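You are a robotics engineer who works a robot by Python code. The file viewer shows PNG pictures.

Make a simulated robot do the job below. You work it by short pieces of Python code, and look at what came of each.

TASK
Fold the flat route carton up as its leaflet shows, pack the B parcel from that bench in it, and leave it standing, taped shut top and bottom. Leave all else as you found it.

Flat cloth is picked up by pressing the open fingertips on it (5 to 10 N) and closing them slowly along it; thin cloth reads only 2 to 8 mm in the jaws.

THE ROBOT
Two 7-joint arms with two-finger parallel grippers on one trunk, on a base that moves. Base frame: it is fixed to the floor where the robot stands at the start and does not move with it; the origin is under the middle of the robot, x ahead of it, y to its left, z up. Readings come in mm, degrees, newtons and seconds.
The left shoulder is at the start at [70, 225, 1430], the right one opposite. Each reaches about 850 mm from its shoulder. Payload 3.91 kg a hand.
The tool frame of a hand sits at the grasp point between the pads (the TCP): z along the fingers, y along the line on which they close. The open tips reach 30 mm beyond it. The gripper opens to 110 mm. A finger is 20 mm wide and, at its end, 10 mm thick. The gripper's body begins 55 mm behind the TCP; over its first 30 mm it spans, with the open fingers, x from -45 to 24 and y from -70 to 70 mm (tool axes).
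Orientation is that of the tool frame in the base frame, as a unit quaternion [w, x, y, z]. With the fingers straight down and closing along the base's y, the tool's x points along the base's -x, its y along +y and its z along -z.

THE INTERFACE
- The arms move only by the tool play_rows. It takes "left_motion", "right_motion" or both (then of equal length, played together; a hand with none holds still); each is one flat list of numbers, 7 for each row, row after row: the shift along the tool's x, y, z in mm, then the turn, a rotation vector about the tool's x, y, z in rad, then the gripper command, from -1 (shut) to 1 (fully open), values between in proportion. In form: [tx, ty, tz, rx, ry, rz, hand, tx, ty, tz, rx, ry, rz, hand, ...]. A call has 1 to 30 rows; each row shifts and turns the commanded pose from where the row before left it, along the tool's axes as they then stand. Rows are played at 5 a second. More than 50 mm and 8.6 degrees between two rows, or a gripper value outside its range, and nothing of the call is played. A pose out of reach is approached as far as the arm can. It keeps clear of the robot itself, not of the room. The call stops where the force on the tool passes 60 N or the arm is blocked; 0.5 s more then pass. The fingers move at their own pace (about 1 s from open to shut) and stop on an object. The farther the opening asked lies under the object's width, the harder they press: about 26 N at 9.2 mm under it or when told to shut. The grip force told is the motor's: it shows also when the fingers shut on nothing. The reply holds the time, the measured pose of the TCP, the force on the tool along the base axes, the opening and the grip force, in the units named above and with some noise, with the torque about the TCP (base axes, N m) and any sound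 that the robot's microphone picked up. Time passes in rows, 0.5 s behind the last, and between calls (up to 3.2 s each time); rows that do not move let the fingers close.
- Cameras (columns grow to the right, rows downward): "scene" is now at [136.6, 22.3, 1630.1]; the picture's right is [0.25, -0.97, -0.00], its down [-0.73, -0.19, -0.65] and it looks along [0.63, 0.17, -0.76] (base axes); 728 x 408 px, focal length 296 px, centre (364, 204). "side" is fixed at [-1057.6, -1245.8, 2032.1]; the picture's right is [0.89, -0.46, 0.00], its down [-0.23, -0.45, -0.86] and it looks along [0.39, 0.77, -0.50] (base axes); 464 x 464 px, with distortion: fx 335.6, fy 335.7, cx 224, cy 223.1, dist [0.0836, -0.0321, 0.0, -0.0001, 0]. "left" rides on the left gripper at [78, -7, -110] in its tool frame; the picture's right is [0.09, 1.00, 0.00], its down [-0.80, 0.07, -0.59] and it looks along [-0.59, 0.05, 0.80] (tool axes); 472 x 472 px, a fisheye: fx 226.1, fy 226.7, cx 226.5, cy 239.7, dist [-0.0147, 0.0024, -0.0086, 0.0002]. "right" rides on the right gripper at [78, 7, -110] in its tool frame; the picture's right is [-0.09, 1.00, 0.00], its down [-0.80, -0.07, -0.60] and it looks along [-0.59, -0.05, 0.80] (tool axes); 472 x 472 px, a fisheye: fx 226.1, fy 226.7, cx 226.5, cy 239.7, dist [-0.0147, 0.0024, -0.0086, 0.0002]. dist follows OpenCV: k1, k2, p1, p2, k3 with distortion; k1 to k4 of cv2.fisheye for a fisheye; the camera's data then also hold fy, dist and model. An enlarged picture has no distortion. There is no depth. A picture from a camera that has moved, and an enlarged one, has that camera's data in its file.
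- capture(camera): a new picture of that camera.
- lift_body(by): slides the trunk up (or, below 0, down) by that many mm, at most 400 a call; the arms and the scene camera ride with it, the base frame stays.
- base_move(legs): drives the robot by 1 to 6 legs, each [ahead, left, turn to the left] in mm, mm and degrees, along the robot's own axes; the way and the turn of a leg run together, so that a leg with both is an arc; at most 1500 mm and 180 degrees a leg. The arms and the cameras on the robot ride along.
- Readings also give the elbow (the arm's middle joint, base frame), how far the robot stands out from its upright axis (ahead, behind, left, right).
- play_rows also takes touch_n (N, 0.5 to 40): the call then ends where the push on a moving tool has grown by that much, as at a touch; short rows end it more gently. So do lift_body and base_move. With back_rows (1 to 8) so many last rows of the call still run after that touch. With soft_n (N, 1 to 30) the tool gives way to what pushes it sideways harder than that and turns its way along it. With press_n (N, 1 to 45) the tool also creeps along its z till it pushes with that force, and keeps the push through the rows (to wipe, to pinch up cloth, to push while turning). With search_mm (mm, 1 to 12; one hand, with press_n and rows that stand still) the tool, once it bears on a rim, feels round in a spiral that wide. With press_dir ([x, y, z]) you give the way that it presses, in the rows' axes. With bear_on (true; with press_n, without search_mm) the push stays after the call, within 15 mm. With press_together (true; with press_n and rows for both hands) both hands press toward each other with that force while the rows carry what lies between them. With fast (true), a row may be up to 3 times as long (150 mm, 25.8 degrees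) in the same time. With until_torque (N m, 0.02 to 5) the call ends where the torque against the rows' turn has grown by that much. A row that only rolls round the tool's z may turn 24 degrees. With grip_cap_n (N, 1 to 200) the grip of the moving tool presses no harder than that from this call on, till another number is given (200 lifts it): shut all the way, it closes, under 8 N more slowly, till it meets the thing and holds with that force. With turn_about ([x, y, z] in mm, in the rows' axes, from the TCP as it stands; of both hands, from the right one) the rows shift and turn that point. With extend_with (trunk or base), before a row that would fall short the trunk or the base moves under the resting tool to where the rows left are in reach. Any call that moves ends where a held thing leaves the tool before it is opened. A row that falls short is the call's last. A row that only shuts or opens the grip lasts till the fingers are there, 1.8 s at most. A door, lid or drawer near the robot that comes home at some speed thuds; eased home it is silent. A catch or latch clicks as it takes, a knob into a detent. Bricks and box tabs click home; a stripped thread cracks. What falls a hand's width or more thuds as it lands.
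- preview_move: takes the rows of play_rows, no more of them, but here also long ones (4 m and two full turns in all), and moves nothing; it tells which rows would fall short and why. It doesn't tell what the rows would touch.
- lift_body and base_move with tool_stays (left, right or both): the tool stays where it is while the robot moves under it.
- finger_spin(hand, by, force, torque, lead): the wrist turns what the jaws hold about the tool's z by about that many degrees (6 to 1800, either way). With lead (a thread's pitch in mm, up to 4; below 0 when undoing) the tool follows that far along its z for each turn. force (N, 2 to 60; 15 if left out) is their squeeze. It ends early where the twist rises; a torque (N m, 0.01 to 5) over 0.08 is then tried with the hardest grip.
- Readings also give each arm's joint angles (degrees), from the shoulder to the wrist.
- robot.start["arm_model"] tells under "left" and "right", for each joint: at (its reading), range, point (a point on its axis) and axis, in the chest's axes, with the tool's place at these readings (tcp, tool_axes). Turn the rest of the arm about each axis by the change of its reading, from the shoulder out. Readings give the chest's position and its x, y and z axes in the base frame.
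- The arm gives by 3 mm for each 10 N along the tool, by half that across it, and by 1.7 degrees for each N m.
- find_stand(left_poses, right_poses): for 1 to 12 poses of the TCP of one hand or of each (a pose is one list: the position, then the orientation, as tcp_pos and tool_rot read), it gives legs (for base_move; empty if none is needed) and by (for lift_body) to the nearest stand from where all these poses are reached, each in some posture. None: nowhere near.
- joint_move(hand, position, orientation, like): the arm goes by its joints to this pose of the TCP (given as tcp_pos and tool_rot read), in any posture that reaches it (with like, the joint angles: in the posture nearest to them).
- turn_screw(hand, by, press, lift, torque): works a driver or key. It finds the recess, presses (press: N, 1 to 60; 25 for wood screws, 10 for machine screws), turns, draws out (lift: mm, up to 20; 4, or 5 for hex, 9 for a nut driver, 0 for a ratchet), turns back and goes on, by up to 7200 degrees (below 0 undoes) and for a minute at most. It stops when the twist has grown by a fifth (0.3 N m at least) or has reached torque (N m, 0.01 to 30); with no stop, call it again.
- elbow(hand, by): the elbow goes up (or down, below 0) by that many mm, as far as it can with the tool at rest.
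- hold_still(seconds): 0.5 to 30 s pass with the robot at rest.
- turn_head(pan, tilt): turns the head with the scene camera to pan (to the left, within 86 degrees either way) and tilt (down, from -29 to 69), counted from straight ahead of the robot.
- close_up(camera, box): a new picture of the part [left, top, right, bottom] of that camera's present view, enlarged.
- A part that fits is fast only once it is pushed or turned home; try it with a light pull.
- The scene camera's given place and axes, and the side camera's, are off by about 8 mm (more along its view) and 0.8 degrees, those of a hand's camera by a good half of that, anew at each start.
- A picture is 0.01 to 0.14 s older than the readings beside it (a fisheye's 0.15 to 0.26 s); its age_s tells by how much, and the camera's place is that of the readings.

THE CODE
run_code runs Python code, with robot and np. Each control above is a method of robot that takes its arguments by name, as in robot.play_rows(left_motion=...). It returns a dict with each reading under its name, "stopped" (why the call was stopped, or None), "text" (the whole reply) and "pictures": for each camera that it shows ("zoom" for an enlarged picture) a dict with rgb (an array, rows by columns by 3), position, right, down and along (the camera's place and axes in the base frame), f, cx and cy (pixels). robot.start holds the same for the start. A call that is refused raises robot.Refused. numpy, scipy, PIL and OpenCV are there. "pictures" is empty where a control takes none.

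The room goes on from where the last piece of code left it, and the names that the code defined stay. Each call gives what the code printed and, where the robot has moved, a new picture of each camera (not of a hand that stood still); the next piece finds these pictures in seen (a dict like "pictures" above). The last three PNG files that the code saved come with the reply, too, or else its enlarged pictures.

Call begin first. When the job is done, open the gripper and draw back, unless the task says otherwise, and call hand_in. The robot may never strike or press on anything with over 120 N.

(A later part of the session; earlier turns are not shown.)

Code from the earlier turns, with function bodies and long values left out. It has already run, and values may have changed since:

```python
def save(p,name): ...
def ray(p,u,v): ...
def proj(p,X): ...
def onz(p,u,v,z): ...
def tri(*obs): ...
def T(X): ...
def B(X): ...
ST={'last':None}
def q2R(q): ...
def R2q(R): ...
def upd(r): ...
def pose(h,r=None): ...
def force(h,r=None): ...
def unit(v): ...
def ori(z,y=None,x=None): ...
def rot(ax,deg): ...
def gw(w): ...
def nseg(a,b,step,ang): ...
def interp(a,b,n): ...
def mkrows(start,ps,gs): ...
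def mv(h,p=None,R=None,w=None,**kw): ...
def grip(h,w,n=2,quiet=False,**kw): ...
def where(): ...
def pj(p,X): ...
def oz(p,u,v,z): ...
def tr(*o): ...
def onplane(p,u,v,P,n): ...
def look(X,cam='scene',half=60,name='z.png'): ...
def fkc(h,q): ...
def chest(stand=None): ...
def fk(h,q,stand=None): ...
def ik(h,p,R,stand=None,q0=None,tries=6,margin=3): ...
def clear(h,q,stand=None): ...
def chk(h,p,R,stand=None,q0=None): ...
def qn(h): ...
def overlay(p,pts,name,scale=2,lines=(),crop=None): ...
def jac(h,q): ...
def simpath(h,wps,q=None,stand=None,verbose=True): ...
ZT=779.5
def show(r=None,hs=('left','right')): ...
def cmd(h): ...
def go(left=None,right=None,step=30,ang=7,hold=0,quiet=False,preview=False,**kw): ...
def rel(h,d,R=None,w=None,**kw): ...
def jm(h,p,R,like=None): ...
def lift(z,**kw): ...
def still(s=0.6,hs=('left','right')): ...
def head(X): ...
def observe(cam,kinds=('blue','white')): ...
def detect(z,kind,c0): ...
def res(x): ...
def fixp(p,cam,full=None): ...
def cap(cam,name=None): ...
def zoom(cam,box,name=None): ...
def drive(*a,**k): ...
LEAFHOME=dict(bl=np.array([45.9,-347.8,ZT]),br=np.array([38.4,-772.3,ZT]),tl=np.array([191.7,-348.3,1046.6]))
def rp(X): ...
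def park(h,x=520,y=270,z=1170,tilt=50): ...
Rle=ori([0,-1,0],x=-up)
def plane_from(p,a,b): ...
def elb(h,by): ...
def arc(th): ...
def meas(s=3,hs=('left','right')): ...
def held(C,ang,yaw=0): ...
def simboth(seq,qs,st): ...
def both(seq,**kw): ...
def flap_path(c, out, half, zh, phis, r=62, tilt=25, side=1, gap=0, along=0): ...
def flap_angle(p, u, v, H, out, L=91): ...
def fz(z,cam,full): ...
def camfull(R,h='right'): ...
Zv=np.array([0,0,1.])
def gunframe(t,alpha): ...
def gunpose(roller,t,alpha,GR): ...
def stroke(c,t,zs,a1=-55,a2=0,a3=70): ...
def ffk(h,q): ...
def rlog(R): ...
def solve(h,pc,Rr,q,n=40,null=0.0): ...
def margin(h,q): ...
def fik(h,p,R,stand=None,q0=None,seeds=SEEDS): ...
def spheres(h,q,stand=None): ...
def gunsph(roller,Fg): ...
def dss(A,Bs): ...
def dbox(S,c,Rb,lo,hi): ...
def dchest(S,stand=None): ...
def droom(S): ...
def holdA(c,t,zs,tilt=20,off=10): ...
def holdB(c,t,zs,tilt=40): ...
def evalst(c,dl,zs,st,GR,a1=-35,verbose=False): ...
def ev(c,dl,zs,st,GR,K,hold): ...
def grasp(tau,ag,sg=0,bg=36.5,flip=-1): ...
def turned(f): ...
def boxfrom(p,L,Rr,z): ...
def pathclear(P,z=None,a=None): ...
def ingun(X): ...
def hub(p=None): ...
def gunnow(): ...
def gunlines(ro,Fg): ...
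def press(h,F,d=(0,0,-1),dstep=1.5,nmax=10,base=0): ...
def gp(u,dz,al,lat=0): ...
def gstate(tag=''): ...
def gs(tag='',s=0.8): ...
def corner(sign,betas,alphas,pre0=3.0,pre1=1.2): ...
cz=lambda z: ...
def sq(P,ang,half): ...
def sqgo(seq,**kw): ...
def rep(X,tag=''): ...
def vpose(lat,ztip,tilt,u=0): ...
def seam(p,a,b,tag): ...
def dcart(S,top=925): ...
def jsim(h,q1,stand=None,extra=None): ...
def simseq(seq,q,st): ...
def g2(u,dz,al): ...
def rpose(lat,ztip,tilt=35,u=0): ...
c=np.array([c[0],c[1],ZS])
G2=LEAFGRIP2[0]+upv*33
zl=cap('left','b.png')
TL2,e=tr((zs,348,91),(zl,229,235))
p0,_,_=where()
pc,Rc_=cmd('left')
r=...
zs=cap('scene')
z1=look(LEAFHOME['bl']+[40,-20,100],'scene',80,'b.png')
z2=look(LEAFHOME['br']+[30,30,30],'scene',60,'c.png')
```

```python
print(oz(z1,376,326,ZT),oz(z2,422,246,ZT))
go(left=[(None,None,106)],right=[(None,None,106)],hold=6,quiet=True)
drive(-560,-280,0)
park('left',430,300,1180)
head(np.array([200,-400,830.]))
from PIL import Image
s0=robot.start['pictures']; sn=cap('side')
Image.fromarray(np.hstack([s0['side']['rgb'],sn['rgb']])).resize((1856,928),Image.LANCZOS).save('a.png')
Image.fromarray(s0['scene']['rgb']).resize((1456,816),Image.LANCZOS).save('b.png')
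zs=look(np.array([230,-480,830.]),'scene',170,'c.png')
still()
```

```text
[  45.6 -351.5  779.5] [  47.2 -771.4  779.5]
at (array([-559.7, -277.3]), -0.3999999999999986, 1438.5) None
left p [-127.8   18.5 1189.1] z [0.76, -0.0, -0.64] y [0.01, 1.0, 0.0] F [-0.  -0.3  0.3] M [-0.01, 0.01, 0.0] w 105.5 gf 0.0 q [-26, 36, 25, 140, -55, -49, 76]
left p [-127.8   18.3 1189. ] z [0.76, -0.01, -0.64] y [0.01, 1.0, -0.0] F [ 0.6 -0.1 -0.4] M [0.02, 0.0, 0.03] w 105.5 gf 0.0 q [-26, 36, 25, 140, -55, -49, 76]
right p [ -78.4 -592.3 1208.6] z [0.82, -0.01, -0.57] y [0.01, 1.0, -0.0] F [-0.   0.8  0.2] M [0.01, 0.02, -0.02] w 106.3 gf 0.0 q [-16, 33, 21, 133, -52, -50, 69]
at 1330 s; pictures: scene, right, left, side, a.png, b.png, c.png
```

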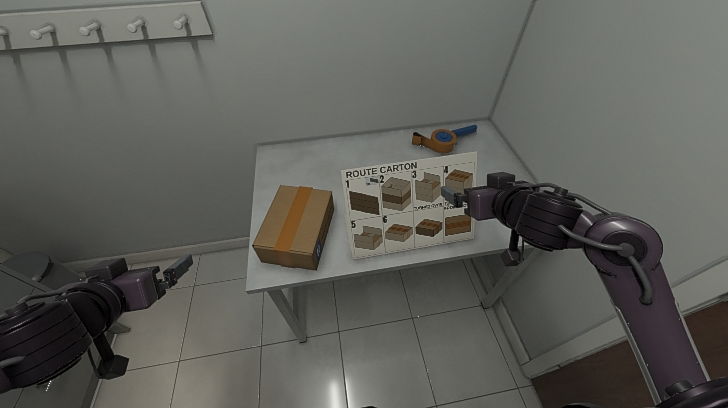

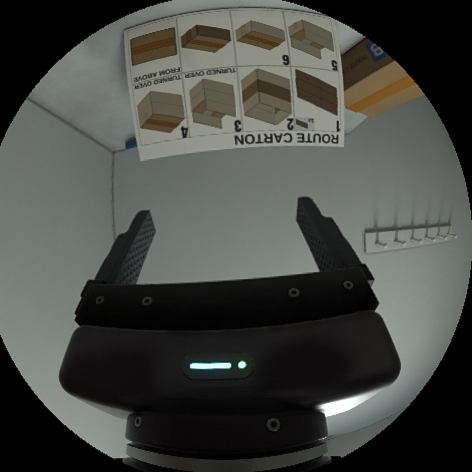

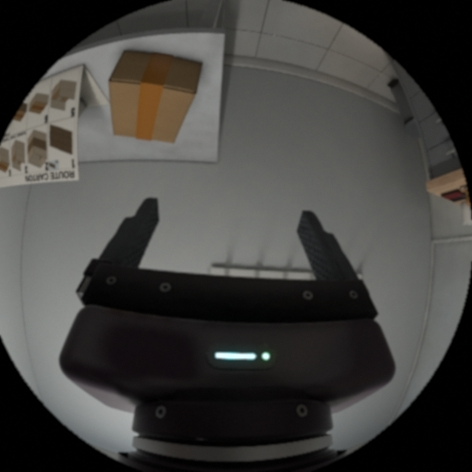

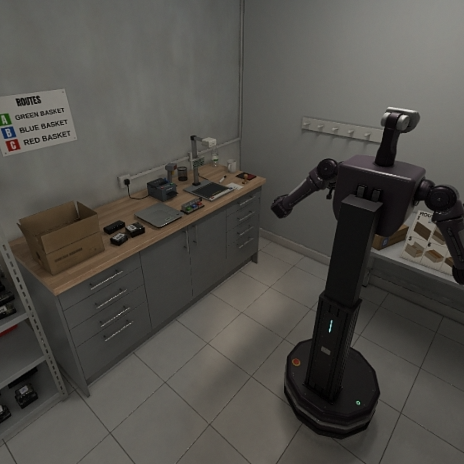

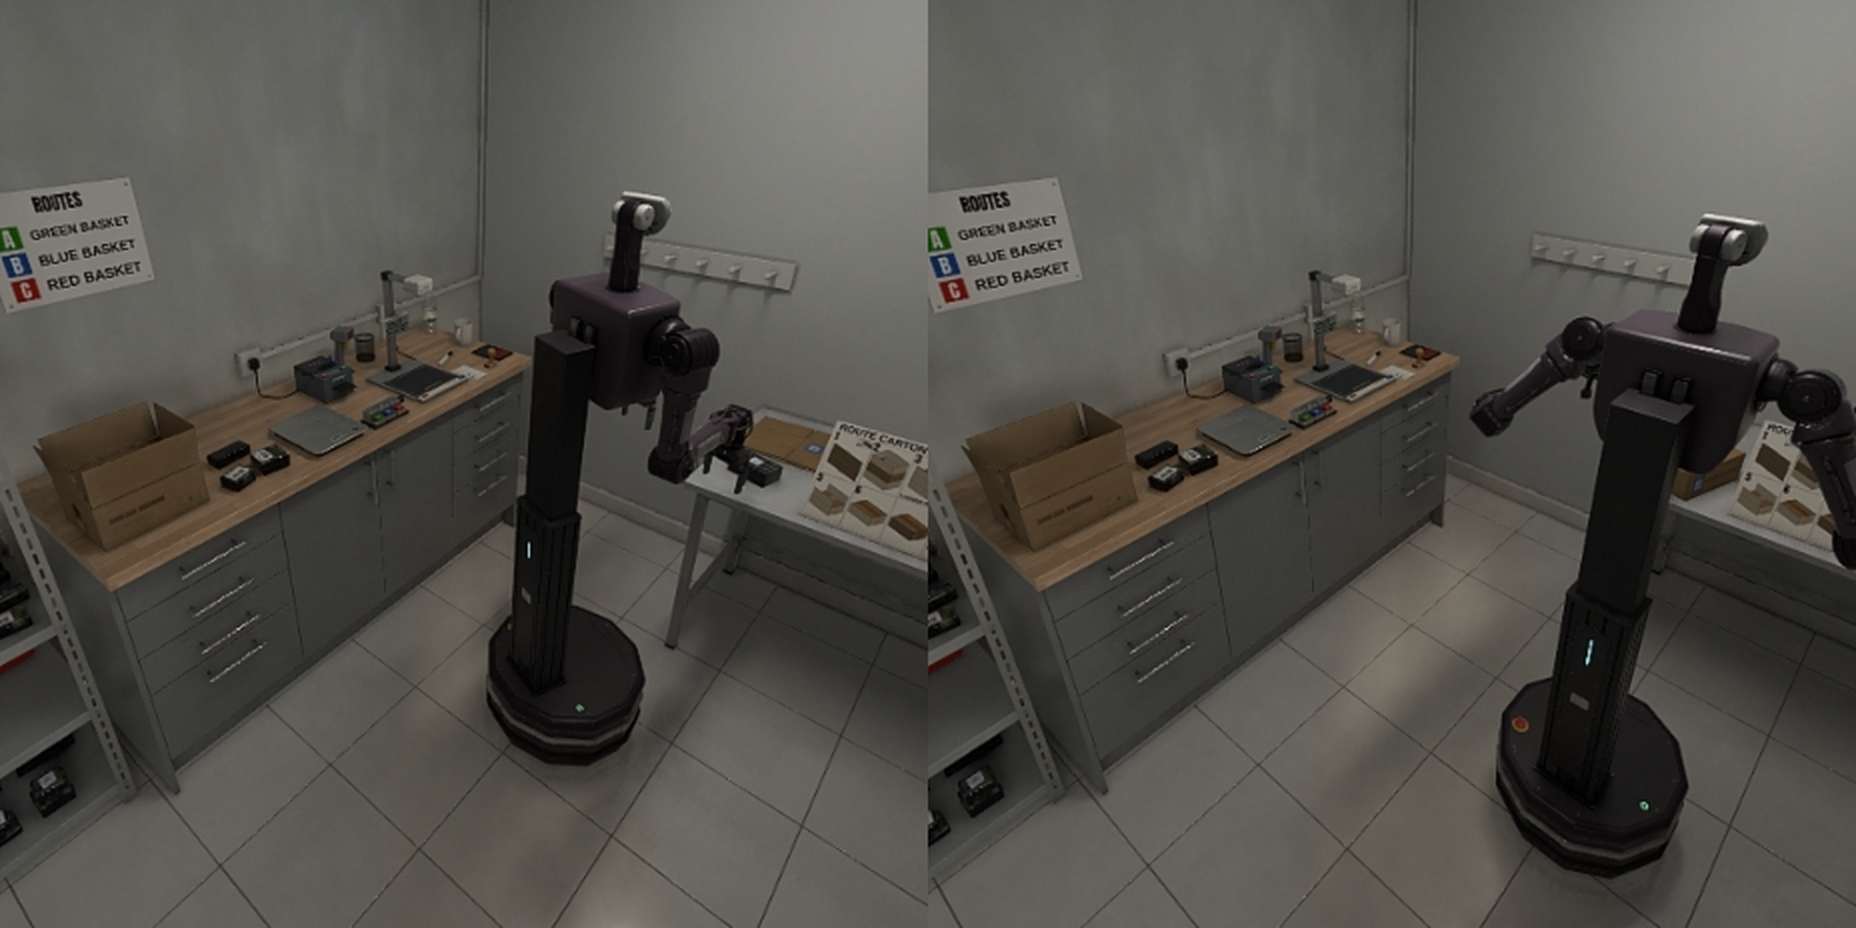

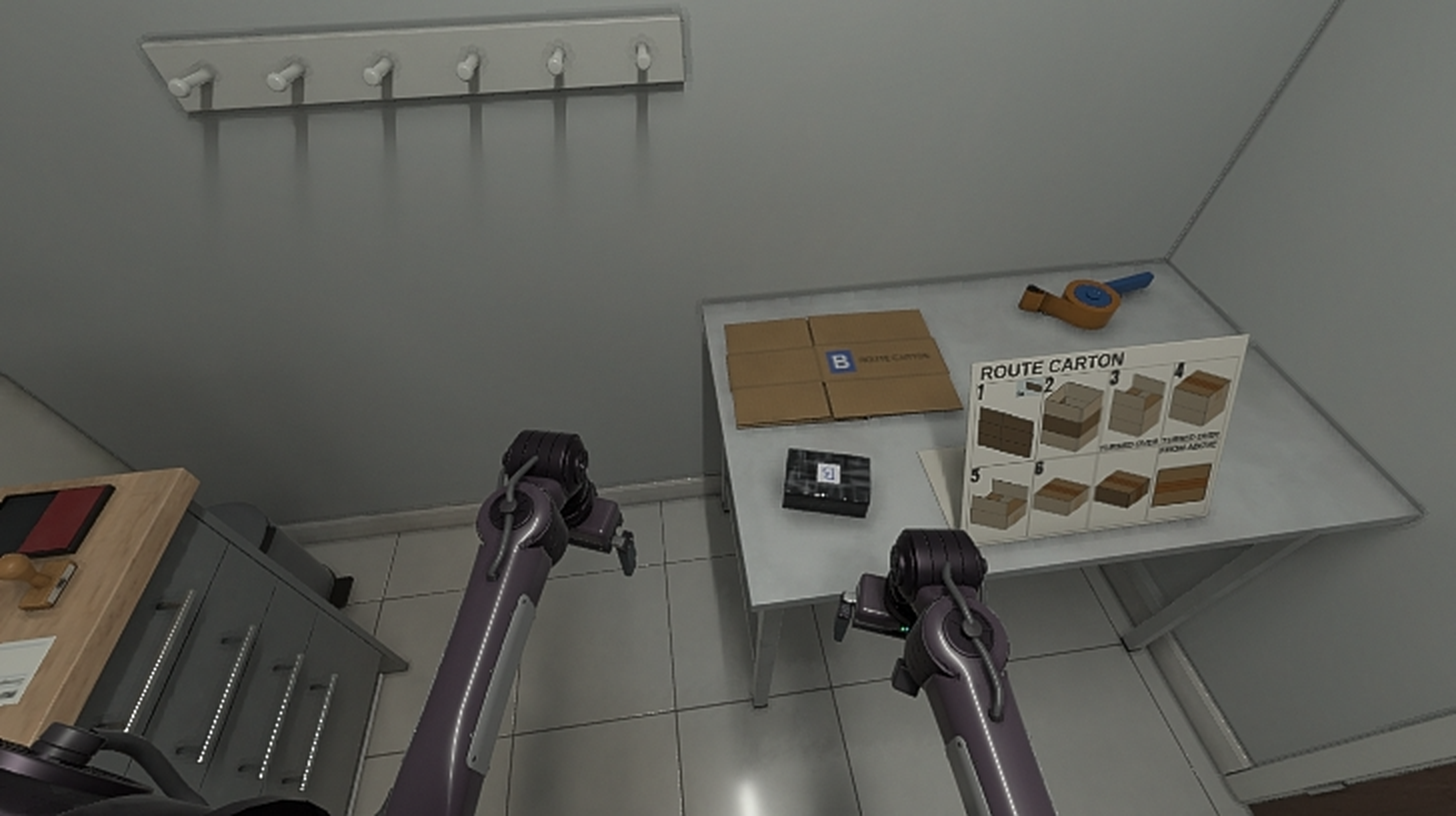

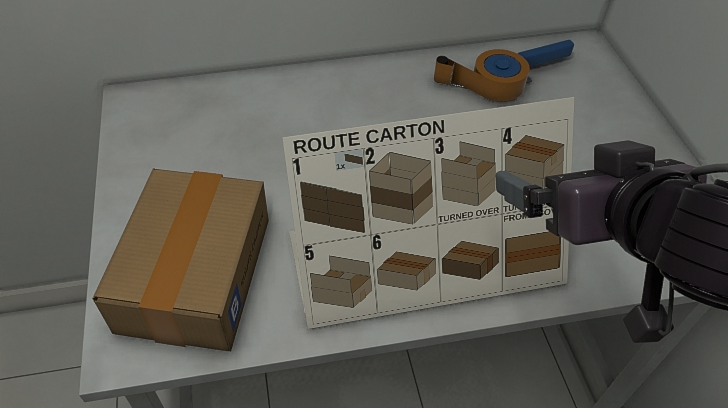

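```python
p0=fixp(s0['scene'],'scene')
print('hub',oz(p0,1093/2,293/2,838),oz(zs,503,64,838)); print('handle end',oz(p0,1150/2,278/2,815),oz(zs,571,47,815))
upd(robot.hold_still(seconds=5))
z1=look(c-Zv*30,'scene',55,'c.png')
print(ST['last']['text'].split('\n')[-1])
```

```text
hub [ 536.8 -835.1  838. ] [ 534.1 -832.9  838. ]
handle end [  591.2 -1015.    815. ] [  589.  -1011.5   815. ]
stops so far: 2
at 1335 s; pictures: scene, side, c.png
```

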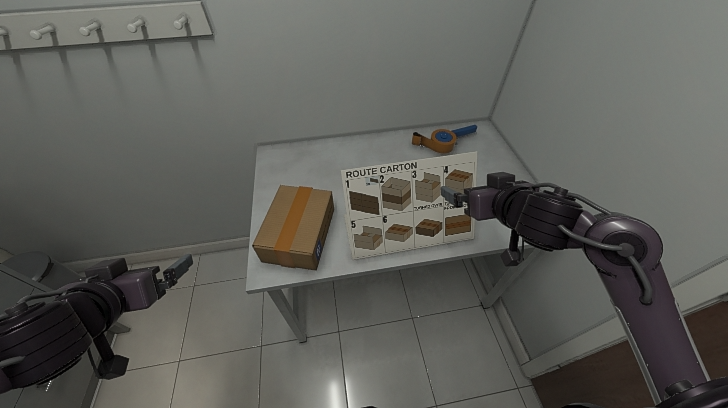

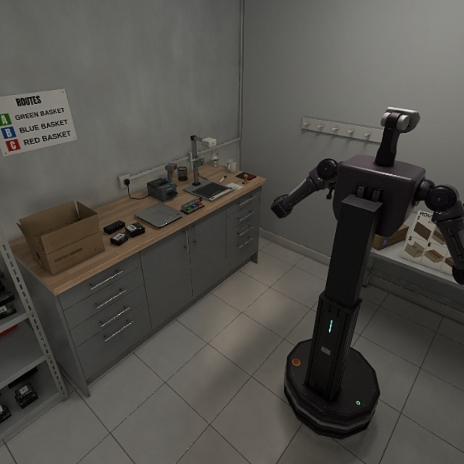

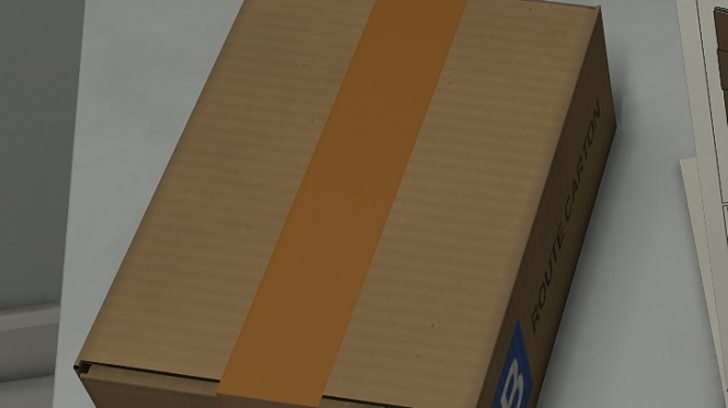

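Request:
hand_in()

```text
Handed in.
```

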